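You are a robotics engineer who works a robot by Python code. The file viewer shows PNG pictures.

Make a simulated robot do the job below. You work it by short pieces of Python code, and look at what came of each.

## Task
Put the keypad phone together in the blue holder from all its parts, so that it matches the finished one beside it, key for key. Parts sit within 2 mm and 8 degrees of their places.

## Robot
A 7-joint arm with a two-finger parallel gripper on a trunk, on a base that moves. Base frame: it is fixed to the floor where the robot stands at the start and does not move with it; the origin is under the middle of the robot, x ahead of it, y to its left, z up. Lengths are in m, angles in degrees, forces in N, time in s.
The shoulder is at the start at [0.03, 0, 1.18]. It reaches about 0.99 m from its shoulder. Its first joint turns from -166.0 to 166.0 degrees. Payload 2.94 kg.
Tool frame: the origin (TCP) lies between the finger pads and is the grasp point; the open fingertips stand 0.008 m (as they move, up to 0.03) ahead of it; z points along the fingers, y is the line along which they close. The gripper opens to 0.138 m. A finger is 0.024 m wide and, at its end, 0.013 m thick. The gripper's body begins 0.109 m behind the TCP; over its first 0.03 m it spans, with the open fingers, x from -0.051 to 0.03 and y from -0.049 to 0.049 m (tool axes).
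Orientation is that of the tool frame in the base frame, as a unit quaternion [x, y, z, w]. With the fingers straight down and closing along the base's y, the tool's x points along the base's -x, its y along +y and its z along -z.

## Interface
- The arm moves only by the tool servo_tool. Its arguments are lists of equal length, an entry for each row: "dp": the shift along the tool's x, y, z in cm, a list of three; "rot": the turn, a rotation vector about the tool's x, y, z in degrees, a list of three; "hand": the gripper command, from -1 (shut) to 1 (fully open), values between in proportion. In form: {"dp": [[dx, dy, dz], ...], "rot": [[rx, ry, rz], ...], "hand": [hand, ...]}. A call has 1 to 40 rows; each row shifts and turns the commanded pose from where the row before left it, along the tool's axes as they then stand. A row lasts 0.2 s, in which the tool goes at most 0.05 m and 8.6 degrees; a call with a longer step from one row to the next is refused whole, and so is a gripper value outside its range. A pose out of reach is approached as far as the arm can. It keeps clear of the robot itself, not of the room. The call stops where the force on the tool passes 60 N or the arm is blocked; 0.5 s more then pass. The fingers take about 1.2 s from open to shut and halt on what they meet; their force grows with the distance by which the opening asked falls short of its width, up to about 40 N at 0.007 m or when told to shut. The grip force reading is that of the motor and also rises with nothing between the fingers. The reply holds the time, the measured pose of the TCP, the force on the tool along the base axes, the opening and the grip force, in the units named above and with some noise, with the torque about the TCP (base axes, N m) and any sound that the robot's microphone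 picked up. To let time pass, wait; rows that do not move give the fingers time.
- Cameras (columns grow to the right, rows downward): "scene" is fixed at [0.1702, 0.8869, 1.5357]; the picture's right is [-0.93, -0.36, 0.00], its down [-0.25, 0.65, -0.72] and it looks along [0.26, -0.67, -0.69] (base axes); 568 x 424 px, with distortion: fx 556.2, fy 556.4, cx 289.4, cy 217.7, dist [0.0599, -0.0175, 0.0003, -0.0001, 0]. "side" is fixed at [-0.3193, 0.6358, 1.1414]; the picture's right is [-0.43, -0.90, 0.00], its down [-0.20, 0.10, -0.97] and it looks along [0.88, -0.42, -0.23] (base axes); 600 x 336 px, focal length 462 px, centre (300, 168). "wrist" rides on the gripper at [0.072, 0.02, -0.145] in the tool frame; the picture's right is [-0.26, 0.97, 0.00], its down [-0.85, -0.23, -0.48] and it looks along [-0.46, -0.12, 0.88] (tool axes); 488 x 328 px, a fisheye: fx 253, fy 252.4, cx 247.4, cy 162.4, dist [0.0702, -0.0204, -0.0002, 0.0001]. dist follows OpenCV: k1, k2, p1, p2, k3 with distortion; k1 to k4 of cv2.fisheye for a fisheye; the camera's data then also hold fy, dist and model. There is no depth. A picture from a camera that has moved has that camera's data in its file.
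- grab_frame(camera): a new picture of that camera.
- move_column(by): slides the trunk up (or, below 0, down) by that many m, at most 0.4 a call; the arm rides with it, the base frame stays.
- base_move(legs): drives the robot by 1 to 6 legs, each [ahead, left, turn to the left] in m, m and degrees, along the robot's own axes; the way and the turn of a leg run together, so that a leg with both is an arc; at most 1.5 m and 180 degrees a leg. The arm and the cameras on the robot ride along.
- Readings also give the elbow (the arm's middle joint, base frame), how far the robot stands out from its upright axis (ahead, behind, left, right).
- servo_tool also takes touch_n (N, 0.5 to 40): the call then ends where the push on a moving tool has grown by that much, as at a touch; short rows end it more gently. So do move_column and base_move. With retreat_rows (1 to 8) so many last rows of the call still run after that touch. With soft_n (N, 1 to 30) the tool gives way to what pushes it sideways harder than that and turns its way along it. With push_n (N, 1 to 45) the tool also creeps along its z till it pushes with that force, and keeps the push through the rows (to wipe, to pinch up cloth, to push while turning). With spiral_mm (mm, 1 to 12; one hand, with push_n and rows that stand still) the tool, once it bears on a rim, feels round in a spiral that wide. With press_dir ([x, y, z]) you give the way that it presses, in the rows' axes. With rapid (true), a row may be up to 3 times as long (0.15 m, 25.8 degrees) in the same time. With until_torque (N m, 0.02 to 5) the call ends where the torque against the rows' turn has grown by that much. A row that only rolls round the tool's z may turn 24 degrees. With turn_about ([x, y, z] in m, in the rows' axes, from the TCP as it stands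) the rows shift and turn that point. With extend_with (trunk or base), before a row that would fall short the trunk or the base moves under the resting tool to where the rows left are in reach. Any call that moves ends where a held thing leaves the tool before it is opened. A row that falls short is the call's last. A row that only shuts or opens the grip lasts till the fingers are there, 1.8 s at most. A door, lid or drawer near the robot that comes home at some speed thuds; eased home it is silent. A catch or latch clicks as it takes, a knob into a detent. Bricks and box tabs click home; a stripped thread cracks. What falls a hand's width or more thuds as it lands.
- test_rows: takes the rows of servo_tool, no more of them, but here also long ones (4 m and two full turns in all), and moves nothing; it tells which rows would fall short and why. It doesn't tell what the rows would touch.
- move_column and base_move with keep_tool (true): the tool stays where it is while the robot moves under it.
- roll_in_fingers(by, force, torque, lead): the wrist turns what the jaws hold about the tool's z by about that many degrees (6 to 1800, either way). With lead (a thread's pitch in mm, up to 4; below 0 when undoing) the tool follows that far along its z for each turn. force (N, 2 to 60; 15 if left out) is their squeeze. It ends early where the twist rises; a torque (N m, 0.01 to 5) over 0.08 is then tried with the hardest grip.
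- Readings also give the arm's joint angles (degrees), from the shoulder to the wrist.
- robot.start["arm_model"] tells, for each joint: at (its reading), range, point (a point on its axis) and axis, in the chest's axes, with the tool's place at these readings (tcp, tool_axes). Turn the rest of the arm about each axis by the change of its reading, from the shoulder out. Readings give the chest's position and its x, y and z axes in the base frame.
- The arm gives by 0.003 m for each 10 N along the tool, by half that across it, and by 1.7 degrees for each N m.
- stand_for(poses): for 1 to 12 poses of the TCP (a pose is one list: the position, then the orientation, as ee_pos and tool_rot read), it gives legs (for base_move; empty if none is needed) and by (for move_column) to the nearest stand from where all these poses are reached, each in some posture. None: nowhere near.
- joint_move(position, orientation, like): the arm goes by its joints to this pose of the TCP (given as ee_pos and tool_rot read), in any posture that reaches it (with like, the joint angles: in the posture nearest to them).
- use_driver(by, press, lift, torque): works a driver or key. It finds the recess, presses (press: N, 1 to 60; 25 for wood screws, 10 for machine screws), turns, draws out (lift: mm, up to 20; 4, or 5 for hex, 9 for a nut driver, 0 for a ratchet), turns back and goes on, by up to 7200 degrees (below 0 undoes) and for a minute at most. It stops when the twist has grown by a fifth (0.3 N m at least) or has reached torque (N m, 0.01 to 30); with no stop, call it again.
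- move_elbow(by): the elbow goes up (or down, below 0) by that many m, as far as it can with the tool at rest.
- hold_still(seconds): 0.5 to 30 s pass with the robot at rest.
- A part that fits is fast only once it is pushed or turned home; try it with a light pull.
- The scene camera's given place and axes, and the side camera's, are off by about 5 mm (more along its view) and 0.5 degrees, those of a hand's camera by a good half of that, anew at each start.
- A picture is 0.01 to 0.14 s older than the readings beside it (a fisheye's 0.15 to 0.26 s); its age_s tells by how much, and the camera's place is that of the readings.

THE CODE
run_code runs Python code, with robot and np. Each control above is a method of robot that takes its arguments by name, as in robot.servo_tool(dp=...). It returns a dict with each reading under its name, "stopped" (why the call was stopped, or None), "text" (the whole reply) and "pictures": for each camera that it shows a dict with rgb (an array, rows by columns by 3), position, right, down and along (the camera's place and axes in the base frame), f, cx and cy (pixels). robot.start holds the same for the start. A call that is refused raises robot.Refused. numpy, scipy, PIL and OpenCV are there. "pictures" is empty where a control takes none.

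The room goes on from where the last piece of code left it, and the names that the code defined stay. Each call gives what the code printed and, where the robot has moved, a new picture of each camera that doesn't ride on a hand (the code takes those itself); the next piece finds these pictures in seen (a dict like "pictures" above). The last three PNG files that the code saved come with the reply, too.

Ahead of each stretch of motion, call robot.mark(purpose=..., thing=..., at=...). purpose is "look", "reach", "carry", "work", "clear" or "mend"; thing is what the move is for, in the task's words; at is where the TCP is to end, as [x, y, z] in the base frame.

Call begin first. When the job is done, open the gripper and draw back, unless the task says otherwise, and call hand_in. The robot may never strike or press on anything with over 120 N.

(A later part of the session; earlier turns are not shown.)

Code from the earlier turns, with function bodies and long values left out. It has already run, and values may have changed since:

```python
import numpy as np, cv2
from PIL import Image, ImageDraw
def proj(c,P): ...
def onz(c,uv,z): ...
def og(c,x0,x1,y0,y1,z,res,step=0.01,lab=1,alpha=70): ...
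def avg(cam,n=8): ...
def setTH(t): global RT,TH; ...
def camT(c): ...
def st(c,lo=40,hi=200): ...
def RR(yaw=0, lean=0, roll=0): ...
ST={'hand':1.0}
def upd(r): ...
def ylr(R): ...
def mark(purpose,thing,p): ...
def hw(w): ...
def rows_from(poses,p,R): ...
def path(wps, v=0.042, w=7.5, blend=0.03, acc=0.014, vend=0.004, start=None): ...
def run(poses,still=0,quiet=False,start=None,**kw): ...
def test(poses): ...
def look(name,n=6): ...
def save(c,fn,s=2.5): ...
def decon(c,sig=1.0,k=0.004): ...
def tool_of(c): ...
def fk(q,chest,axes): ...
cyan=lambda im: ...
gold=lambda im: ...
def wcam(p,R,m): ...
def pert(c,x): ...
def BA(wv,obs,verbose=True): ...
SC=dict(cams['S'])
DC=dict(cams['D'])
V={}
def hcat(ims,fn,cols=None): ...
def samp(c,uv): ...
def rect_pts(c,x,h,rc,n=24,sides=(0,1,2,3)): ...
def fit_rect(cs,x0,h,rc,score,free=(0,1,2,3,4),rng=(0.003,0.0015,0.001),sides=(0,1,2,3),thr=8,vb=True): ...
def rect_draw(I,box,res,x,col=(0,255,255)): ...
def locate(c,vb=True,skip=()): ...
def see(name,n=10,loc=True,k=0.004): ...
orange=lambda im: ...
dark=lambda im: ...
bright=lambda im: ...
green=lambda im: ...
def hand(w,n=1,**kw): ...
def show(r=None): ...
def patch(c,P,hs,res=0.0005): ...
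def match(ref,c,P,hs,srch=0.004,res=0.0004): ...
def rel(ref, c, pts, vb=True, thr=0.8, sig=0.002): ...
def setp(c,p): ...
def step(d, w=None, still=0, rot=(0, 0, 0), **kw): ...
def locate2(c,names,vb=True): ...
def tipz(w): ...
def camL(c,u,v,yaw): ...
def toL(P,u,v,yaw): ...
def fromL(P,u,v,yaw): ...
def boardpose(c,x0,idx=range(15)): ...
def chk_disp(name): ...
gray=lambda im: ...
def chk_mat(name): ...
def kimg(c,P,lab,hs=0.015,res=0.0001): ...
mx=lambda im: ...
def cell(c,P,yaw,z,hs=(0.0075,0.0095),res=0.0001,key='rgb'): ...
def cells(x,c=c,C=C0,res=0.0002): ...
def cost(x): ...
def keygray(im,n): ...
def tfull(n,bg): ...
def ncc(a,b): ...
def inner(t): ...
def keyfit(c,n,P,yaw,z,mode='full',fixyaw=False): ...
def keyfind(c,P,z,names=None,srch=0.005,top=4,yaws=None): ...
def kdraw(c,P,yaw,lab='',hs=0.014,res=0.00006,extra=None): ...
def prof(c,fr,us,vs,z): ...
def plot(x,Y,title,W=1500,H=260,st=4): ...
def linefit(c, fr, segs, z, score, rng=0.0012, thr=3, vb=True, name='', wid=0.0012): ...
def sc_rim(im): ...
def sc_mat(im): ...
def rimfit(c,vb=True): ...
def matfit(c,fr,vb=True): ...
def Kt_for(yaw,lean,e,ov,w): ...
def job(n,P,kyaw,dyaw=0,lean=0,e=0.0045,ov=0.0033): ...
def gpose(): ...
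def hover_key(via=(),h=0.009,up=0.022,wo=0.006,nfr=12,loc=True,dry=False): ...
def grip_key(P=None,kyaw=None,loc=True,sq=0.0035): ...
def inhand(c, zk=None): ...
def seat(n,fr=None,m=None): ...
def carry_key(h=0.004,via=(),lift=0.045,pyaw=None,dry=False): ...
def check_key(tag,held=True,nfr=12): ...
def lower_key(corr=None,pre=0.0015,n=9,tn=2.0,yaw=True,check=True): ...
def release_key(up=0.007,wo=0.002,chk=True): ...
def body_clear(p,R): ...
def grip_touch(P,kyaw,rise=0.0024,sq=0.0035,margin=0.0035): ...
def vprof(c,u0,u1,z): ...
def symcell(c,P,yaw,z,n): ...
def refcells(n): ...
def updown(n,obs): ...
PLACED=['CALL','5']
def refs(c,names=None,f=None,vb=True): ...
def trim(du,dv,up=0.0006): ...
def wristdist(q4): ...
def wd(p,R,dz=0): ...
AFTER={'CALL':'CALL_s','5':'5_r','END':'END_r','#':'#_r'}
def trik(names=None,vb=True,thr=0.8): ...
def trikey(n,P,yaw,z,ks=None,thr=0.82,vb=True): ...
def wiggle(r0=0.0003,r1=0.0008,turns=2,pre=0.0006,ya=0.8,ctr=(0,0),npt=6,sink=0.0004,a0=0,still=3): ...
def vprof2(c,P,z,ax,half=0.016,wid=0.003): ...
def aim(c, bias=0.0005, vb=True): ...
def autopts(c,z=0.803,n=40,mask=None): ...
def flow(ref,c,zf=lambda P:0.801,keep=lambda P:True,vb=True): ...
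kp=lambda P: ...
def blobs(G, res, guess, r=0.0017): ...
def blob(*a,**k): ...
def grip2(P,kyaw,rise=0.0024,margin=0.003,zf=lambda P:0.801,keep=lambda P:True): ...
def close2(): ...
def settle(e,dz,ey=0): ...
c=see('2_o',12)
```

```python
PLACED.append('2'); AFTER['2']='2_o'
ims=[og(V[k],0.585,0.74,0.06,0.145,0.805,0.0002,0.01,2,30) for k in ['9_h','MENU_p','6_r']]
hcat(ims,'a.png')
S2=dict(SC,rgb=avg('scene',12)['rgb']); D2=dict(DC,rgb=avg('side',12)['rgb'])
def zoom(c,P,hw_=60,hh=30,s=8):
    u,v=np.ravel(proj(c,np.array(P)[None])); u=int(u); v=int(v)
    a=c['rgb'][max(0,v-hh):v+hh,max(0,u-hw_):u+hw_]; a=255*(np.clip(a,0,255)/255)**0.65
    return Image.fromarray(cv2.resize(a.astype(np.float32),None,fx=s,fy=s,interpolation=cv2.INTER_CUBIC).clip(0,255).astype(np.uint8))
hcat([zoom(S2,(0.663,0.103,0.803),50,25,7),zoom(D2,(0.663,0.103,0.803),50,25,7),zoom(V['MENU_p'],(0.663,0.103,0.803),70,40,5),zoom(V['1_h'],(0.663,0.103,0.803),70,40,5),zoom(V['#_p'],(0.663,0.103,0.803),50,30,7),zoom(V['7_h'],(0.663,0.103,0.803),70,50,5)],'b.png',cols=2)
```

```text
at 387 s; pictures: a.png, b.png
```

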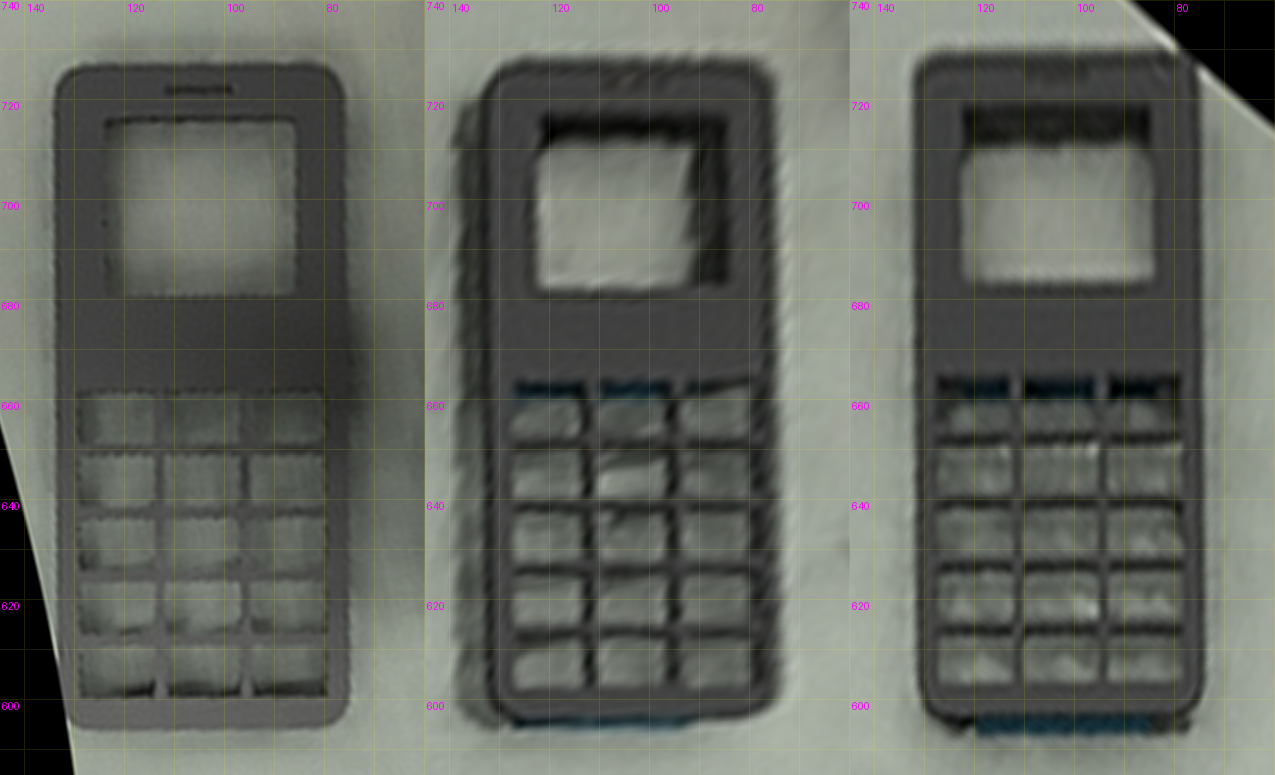

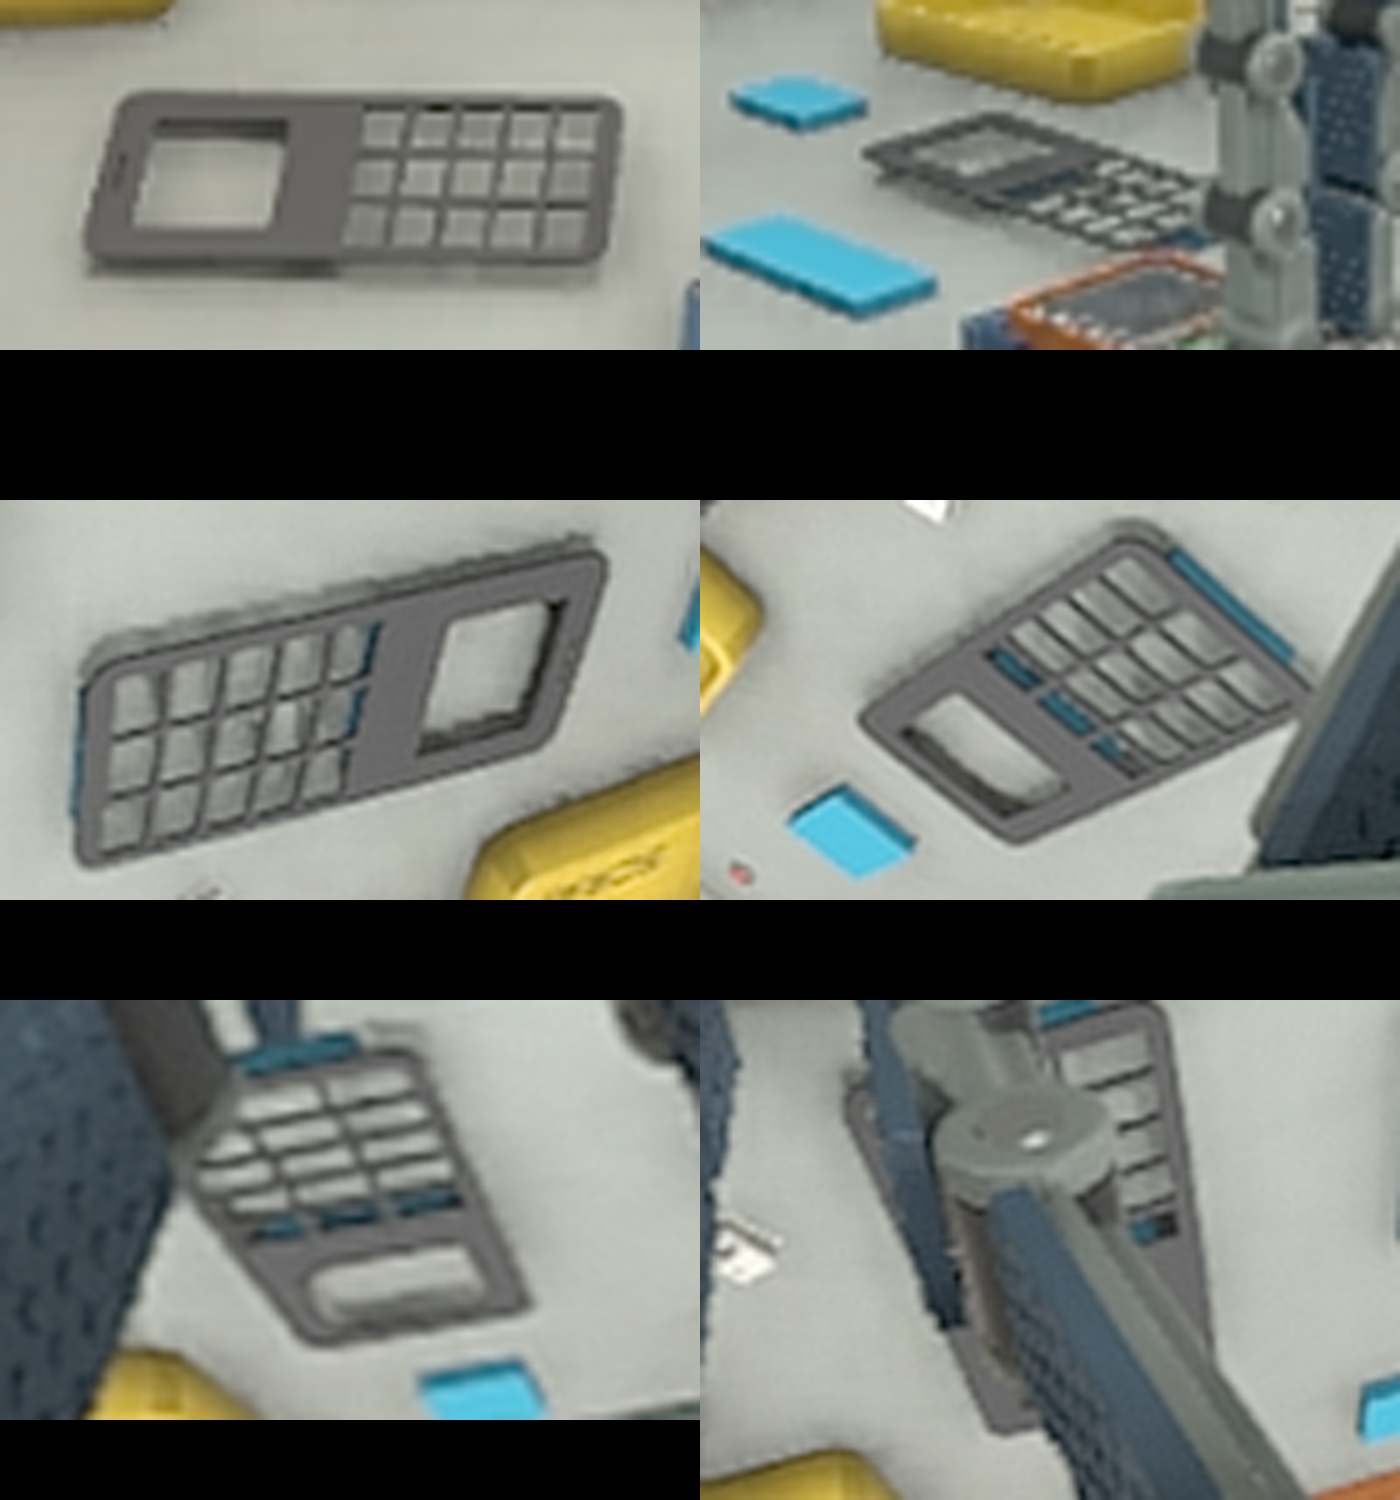

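```python
import inspect
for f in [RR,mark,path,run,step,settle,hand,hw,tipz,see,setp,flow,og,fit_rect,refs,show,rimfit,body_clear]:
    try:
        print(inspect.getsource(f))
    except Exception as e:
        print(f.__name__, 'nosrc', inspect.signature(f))
print(ST['p'],ylr(ST['R']),ST['hand'])
print(list(V.keys()))
```

```text
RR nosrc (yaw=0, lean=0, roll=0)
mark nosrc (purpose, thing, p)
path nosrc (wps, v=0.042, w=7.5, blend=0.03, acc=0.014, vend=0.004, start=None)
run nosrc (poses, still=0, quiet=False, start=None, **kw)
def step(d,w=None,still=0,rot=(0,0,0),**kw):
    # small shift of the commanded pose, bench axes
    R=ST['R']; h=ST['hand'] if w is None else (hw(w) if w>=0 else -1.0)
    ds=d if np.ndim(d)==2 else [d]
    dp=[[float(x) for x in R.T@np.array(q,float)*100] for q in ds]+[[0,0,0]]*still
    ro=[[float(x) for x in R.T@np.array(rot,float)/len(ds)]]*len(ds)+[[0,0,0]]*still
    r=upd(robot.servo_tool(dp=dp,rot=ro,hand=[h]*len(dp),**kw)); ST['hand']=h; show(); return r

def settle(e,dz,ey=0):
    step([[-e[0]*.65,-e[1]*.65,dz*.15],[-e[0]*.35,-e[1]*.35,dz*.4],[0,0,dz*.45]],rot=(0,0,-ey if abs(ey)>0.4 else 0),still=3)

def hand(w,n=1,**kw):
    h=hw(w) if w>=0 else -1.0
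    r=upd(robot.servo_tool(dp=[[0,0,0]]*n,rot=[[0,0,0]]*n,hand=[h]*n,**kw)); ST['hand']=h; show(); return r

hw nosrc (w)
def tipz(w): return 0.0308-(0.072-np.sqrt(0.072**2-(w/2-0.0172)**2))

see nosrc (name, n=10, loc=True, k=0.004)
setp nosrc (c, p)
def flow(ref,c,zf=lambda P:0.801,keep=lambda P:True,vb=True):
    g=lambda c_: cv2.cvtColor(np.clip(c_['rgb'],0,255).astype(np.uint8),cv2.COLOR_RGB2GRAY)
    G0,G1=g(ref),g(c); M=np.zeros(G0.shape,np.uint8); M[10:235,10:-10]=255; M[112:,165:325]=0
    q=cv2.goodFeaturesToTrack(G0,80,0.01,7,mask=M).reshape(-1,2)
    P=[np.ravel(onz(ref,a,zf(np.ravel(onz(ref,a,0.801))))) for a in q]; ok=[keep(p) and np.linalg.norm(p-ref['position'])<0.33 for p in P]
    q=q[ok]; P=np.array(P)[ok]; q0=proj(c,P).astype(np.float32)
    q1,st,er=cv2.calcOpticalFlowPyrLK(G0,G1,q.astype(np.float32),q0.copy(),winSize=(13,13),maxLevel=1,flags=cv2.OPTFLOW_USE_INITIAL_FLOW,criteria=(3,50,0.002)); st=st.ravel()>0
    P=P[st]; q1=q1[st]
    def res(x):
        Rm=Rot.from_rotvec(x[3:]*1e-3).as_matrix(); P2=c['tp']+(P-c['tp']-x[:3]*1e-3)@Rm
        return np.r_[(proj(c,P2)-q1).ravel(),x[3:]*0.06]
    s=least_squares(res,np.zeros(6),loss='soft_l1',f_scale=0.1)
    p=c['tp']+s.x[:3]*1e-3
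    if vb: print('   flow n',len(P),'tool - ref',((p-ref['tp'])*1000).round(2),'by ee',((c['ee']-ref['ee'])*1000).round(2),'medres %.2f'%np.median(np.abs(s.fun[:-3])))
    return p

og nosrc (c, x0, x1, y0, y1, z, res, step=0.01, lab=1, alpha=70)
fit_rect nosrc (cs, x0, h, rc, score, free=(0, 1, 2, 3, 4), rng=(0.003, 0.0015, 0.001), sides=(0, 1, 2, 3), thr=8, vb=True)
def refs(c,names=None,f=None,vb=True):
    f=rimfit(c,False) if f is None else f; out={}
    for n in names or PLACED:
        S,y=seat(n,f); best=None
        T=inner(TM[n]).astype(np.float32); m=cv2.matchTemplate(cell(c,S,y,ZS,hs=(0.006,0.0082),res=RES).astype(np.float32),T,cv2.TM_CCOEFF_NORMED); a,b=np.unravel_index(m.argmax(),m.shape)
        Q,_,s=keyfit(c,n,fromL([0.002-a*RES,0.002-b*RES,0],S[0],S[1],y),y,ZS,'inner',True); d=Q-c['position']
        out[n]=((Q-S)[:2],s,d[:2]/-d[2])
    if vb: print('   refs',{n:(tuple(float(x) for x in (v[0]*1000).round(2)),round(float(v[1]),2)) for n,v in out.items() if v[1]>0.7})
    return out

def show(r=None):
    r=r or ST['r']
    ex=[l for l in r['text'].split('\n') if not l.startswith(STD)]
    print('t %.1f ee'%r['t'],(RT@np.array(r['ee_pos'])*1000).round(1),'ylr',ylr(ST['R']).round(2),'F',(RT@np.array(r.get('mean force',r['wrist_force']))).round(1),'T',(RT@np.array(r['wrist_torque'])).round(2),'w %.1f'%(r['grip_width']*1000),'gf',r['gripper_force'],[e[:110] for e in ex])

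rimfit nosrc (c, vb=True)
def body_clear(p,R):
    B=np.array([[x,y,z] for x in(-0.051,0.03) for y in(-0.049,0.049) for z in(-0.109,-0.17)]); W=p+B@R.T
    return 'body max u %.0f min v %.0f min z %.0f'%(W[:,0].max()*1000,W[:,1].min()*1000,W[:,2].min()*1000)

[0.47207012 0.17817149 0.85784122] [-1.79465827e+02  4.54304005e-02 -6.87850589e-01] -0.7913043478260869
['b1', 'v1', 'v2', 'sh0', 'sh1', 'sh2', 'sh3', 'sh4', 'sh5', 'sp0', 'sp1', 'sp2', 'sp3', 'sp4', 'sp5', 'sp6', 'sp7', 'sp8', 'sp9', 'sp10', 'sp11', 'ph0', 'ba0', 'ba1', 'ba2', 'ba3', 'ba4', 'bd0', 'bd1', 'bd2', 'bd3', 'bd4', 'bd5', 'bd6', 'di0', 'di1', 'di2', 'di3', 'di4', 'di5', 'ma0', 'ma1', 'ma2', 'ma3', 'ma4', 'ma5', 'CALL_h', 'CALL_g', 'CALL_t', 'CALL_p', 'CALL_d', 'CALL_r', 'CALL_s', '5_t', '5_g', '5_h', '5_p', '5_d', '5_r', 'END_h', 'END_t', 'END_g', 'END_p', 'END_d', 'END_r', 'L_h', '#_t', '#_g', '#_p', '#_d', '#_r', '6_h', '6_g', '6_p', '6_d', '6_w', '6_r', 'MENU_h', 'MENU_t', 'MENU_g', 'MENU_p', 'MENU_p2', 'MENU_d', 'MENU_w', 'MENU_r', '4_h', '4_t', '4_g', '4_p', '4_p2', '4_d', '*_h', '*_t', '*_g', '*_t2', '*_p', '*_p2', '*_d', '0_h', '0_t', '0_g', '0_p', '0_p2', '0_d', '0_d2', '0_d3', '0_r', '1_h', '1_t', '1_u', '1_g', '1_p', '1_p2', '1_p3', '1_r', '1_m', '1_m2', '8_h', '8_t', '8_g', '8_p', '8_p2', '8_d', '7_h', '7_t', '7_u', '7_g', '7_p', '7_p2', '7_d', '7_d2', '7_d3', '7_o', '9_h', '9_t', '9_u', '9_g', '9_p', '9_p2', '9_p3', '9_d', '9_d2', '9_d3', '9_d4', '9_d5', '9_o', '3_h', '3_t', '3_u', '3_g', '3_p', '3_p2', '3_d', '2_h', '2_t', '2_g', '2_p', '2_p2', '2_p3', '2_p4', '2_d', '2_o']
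at 387 s; pictures: none, as the robot has not moved
```

```python
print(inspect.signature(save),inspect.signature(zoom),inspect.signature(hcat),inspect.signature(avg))
sc=dict(SC,rgb=avg('scene',12)['rgb']); dc=dict(DC,rgb=avg('side',12)['rgb'])
from PIL import Image
def up(im,k): return cv2.resize(np.clip(im,0,255).astype(np.uint8),None,fx=k,fy=k,interpolation=cv2.INTER_CUBIC)
Image.fromarray(up(sc['rgb'],2)).save('s1.png')
Image.fromarray(up(dc['rgb'],2)).save('s2.png')
Image.fromarray(up(V['9_h']['rgb'],2.5)).save('s3.png')
print(proj(sc,np.array([[0.6627,0.1035,0.805]])),proj(dc,np.array([[0.6627,0.1035,0.805]])))
```

```text
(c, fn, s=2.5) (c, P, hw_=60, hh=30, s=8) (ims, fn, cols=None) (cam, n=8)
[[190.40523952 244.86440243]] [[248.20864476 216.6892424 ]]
at 387 s; pictures: s1.png, s2.png, s3.png
```

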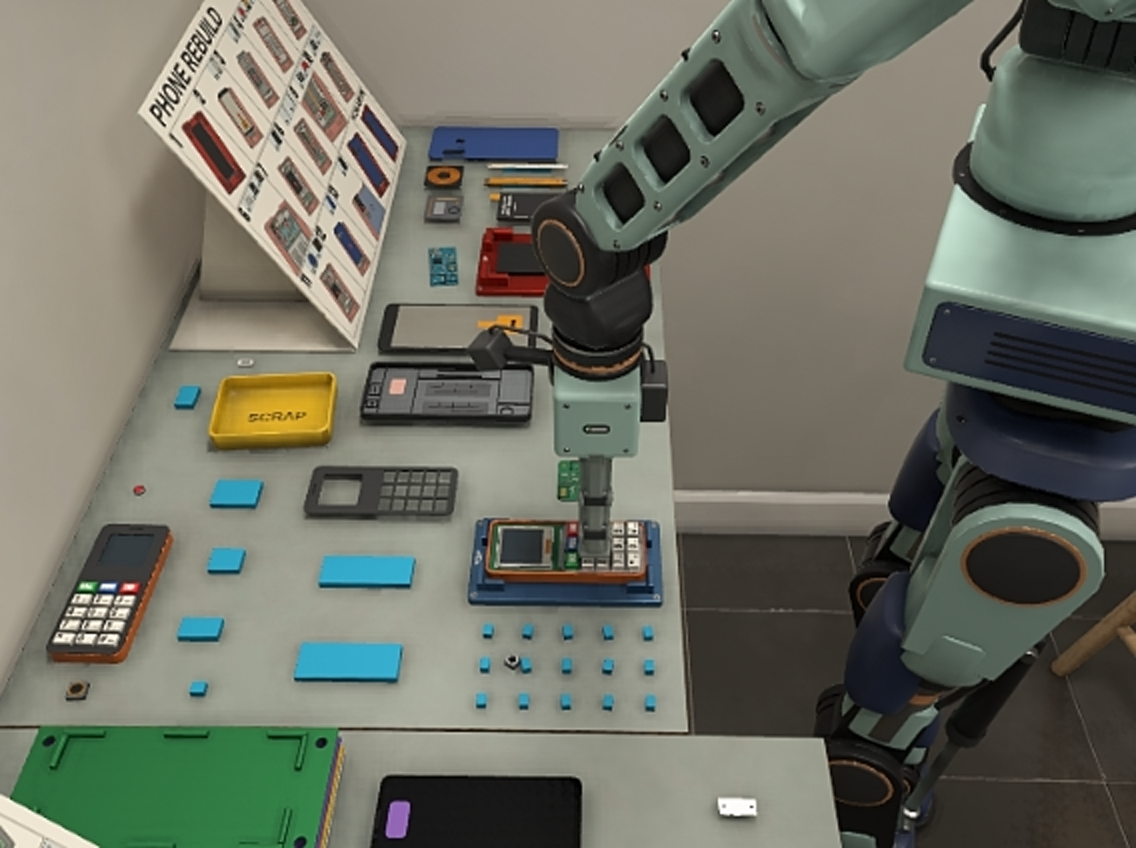

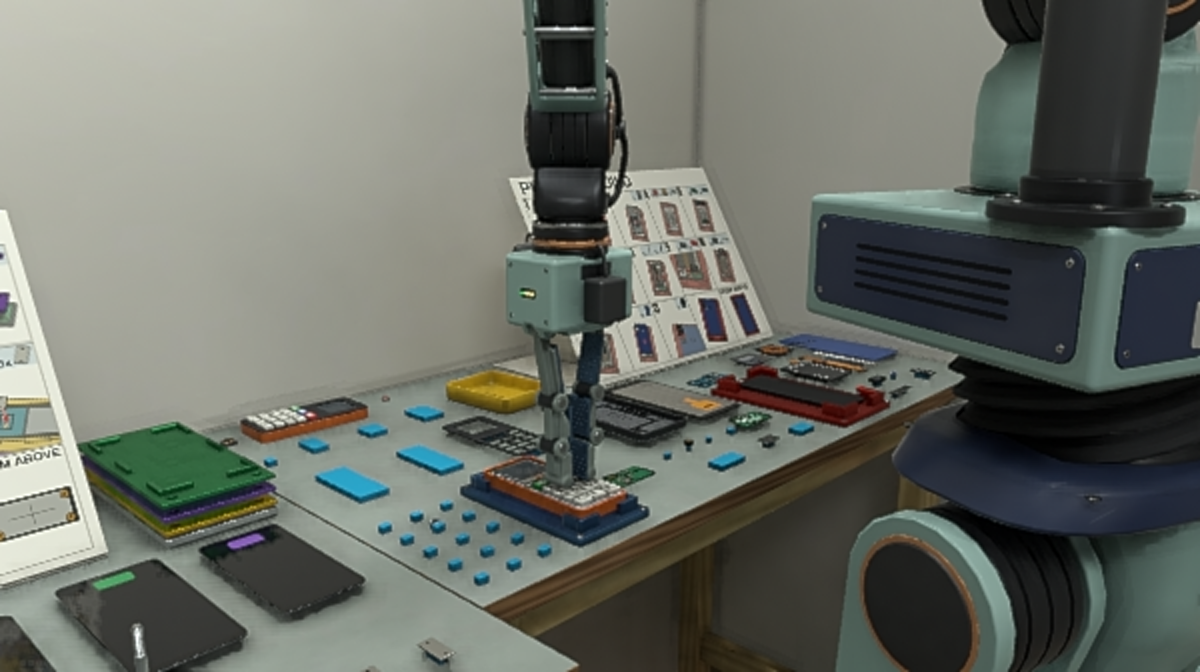

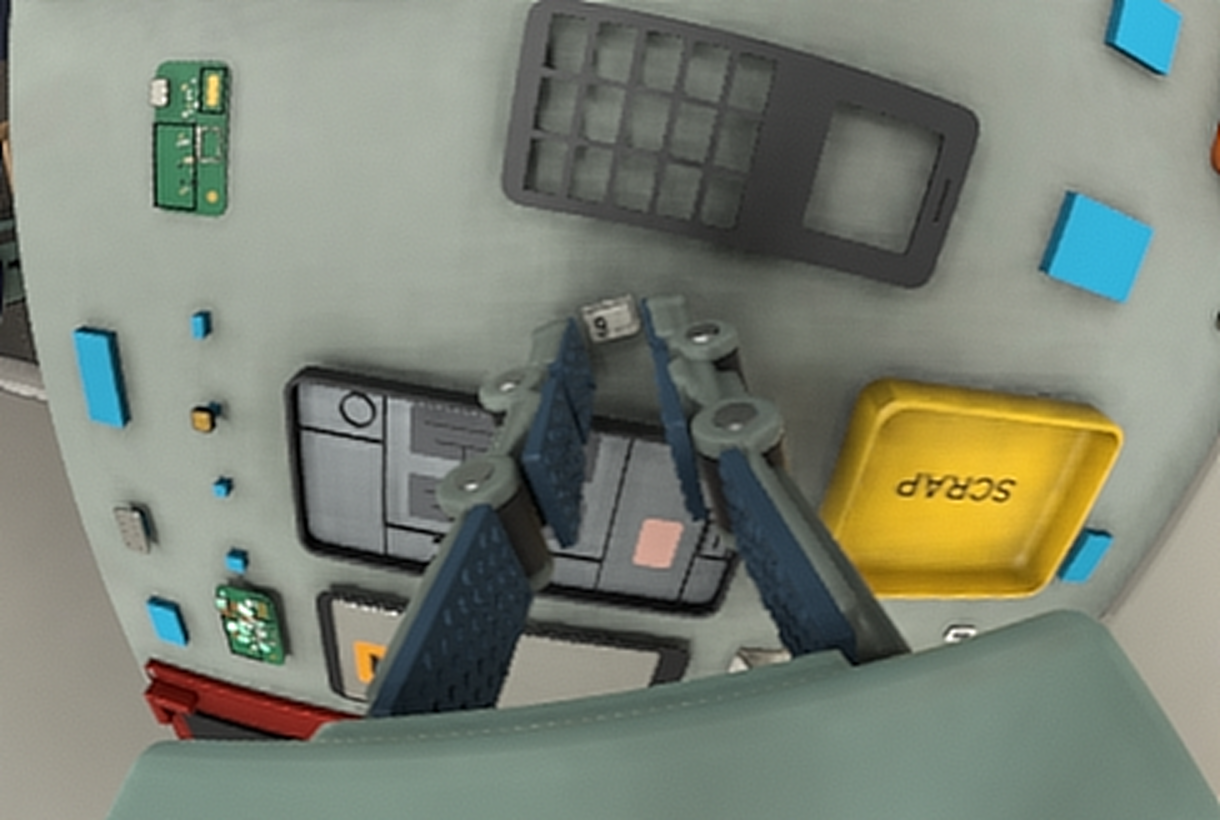

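```python
P0=np.array([0.6627,0.1035,0.805])
ims=[zoom(sc,P0,50,22,10),zoom(dc,P0,50,22,10)]
hcat(ims,'s1.png',cols=1)
ims=[]
for n in ['9_t','9_g','7_g','7_t']:
    c=V[n]; print(n,(c['position']*1000).round(1),proj(c,P0[None]).round(0))
    ims.append(zoom(c,P0,110,65,3.5) if False else og(c,0.585,0.74,0.06,0.145,0.805,0.0002))
hcat(ims,'s2.png',cols=2)
for n in V:
    c=V[n]; q=proj(c,np.array([P0+[a,b,0] for a in(-.066,.066) for b in(-.029,.029)]))
    if (q[:,0]>5).all() and (q[:,0]<483).all() and (q[:,1]>5).all() and (q[:,1]<250).all(): print(n,(c['position']*1000).round(0),q.mean(0).round(0),end=' | ')
```

```text
9_t [617.9 109.  971.5] [[312.  62.]]
9_g [617.8 109.6 973.5] [[311.  63.]]
7_g [494.  102.9 972.8] [[312. 226.]]
7_t [496.1 103.  971.2] [[312. 226.]]
v2 [ 589.  300. 1025.] [ 93. 161.] | sh0 [590. 303. 980.] [ 68. 179.] | sh1 [590. 303. 980.] [ 68. 179.] | bd0 [586. 200. 988.] [150. 146.] | bd1 [587. 200. 976.] [144. 151.] | END_p [356. 178. 955.] [231. 208.] | END_d [358. 179. 953.] [229. 209.] | END_r [358. 180. 963.] [228. 203.] | MENU_h [503. -57. 961.] [171. 212.] | MENU_t [504. -58. 950.] [168. 217.] | MENU_g [504. -59. 951.] [169. 217.] | MENU_p [510. 286. 982.] [413. 138.] | MENU_p2 [508. 284. 978.] [417. 139.] | MENU_d [508. 286. 976.] [418. 141.] | MENU_w [508. 283. 975.] [418. 141.] | MENU_r [508. 284. 984.] [414. 134.] | 7_h [447. 106. 956.] [299. 187.] |
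at 387 s; pictures: s1.png, s2.png
```

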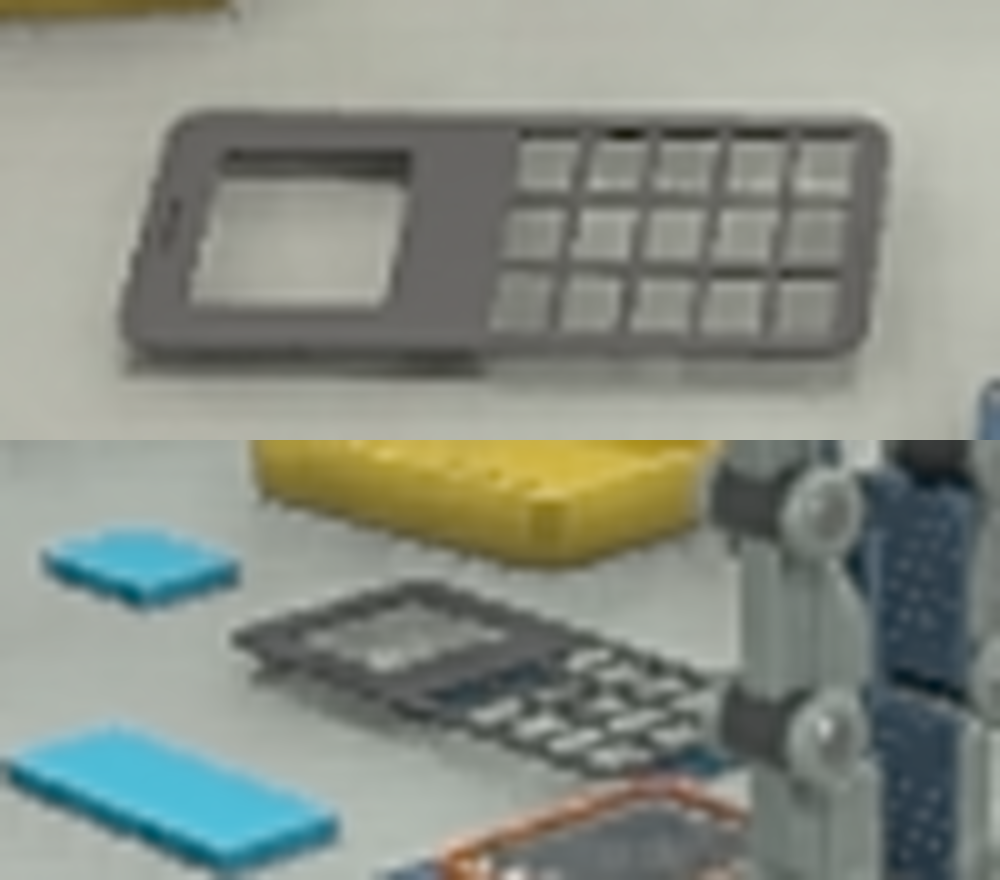

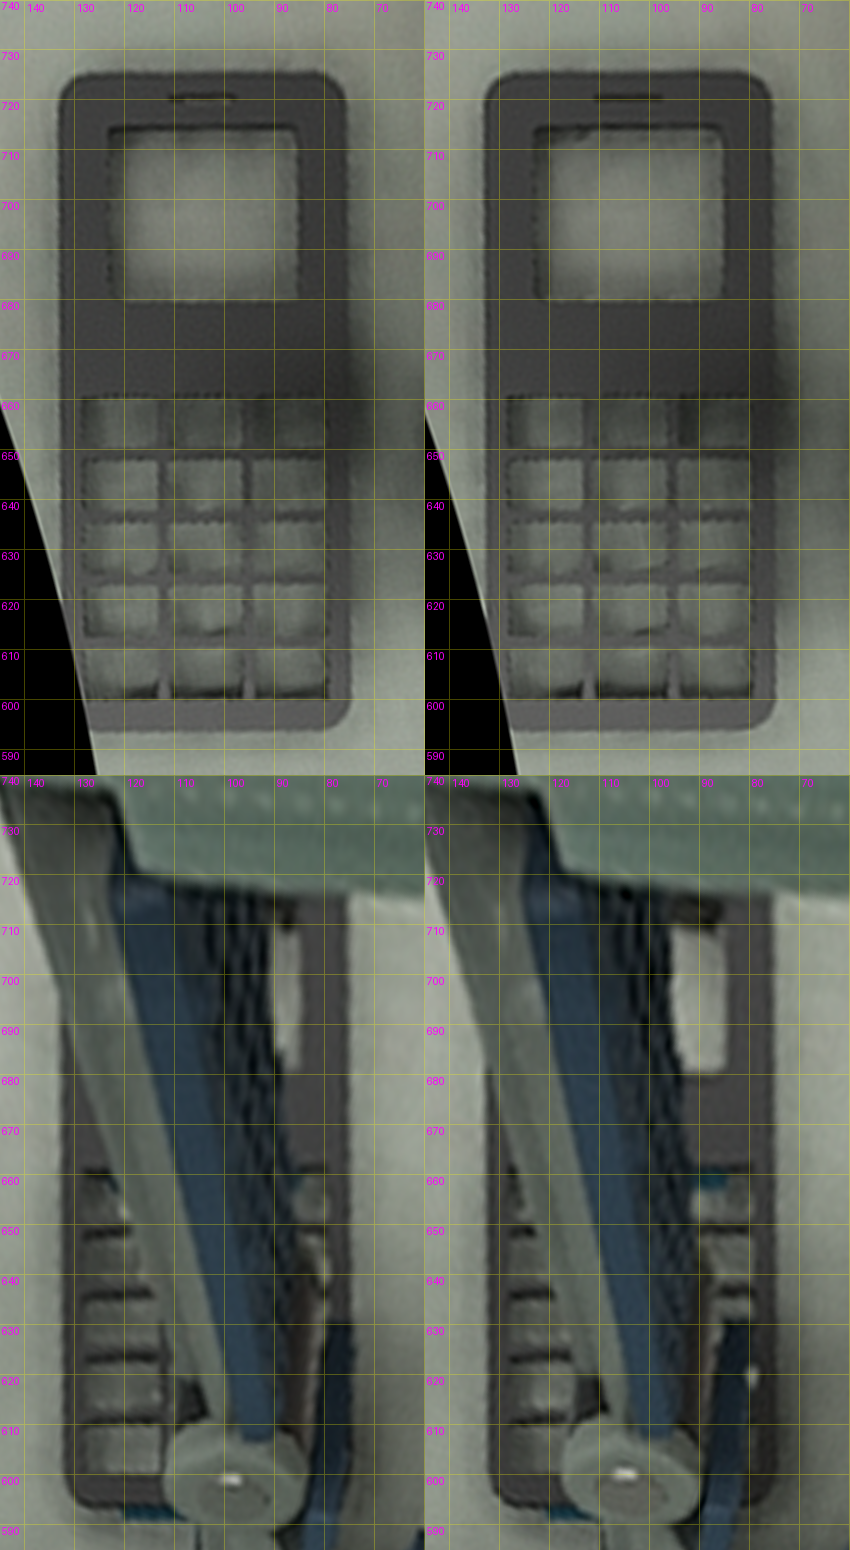

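```python
ims=[]
for n in ['MENU_h','MENU_p','MENU_d','END_p','v2','7_h']:
    c=V[n]
    ims.append(og(c,0.58,0.745,0.055,0.15,0.805,0.0002))
hcat(ims,'s1.png',cols=3)
ims=[og(sc,0.58,0.745,0.055,0.15,0.805,0.0002),og(dc,0.58,0.745,0.055,0.15,0.805,0.0002),og(V['bd1'],0.58,0.745,0.055,0.15,0.805,0.0002)]
hcat(ims,'s2.png',cols=3)
```

```text
at 387 s; pictures: s1.png, s2.png
```

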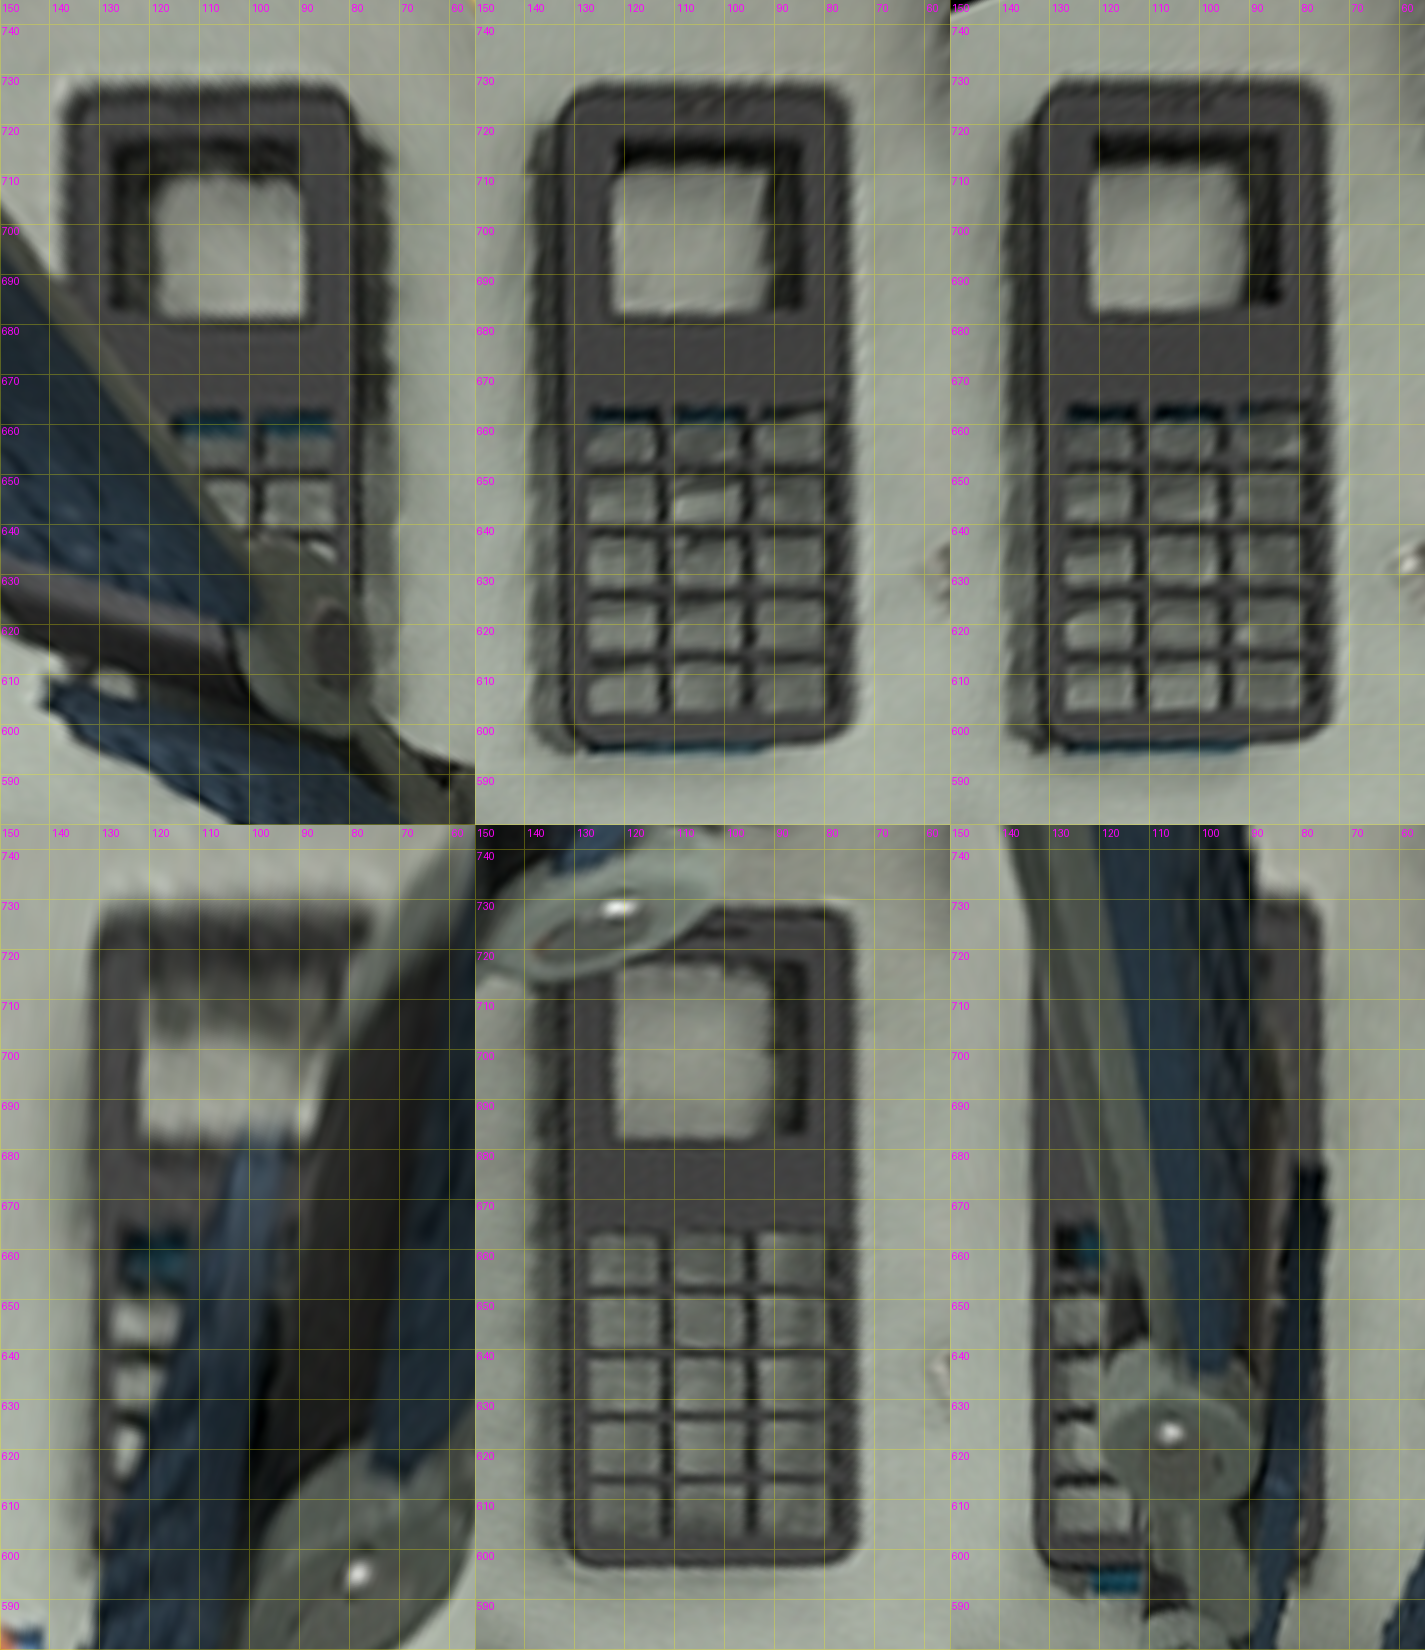

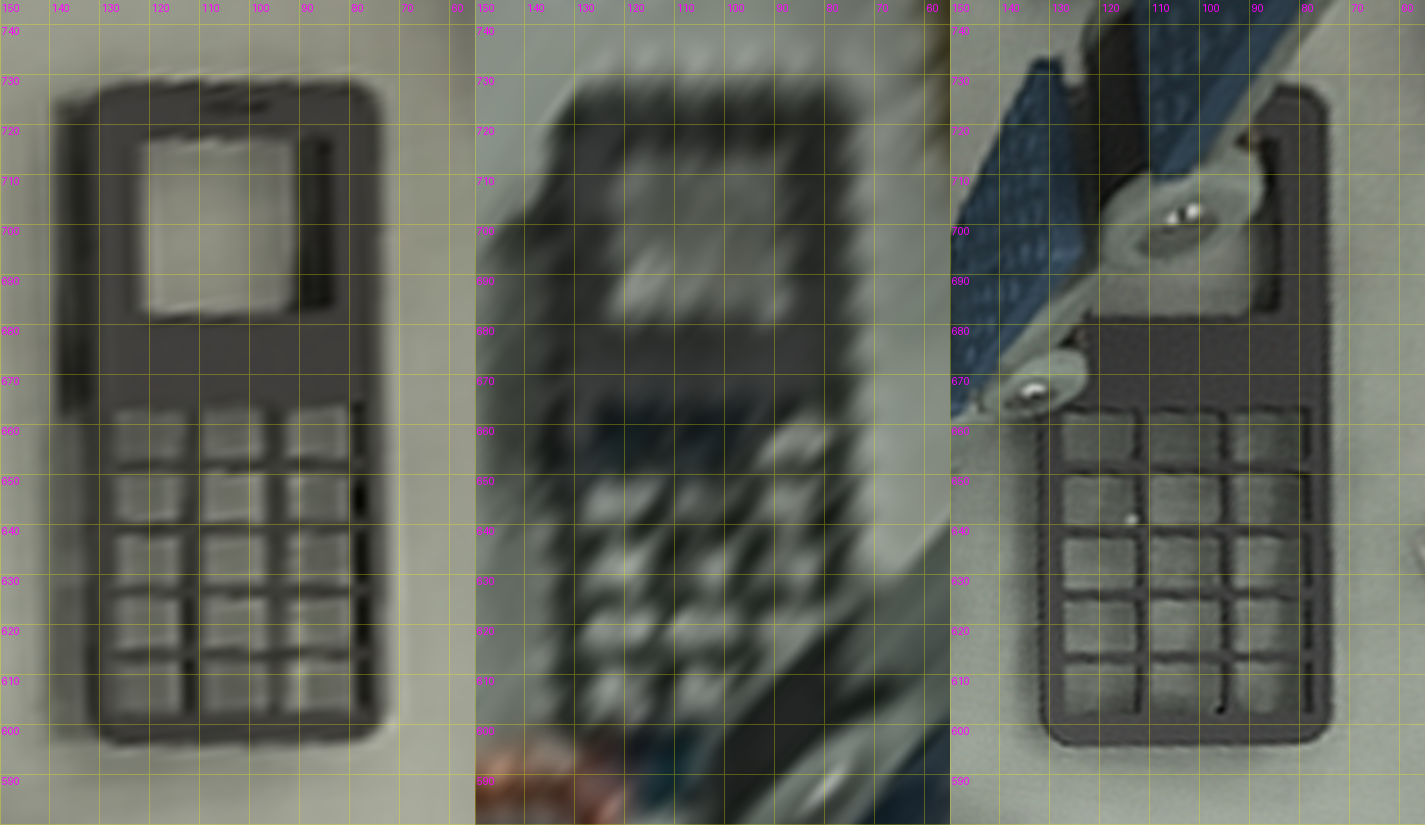

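```python
P1=onz(sc,np.array([57.,297.]),0.815); print(P1)
P1=np.ravel(P1)
ims=[zoom(sc,P1,45,42,10),zoom(dc,P1,45,20,10)]
hcat(ims,'s1.png',cols=1)
PH=np.array([0.4937,0.179,0.822])
ims=[zoom(sc,PH,55,28,10),zoom(dc,PH,55,28,10)]
hcat(ims,'s2.png',cols=1)
for n in V:
    c=V[n]; q=proj(c,P1[None])[0]
    if 30<q[0]<460 and 30<q[1]<230 and np.linalg.norm(c['position']-P1)<0.33: print(n,(c['position']*1000).round(0),q.round(0),end=' | ')
c=see('cv0',8); save(c,'s3.png')
```

```text
[[0.85606087 0.23202052 0.815     ]]
ph0 [ 805.  282. 1003.] [329.  84.] | ba0 [803. 324. 981.] [346. 147.] | ba1 [801. 322. 983.] [348. 144.] | di0 [712. 211. 989.] [320. 201.] | di1 [710. 211. 979.] [323. 209.] | ma0 [717. 127. 987.] [410. 167.] | ma1 [717. 128. 977.] [417. 171.] | *_h [709. 345. 958.] [184. 192.] | *_t [709. 347. 945.] [181. 202.] | *_g [709. 346. 945.] [182. 201.] | *_t2 [710. 346. 945.] [181. 201.] | locate n 11 tool [472.07 178.18 857.82] -ee [-0.    0.01 -0.02] ylr [-1.7947e+02  5.0000e-02 -6.9000e-01] medres 0.07
at 387 s; pictures: s1.png, s2.png, s3.png
```

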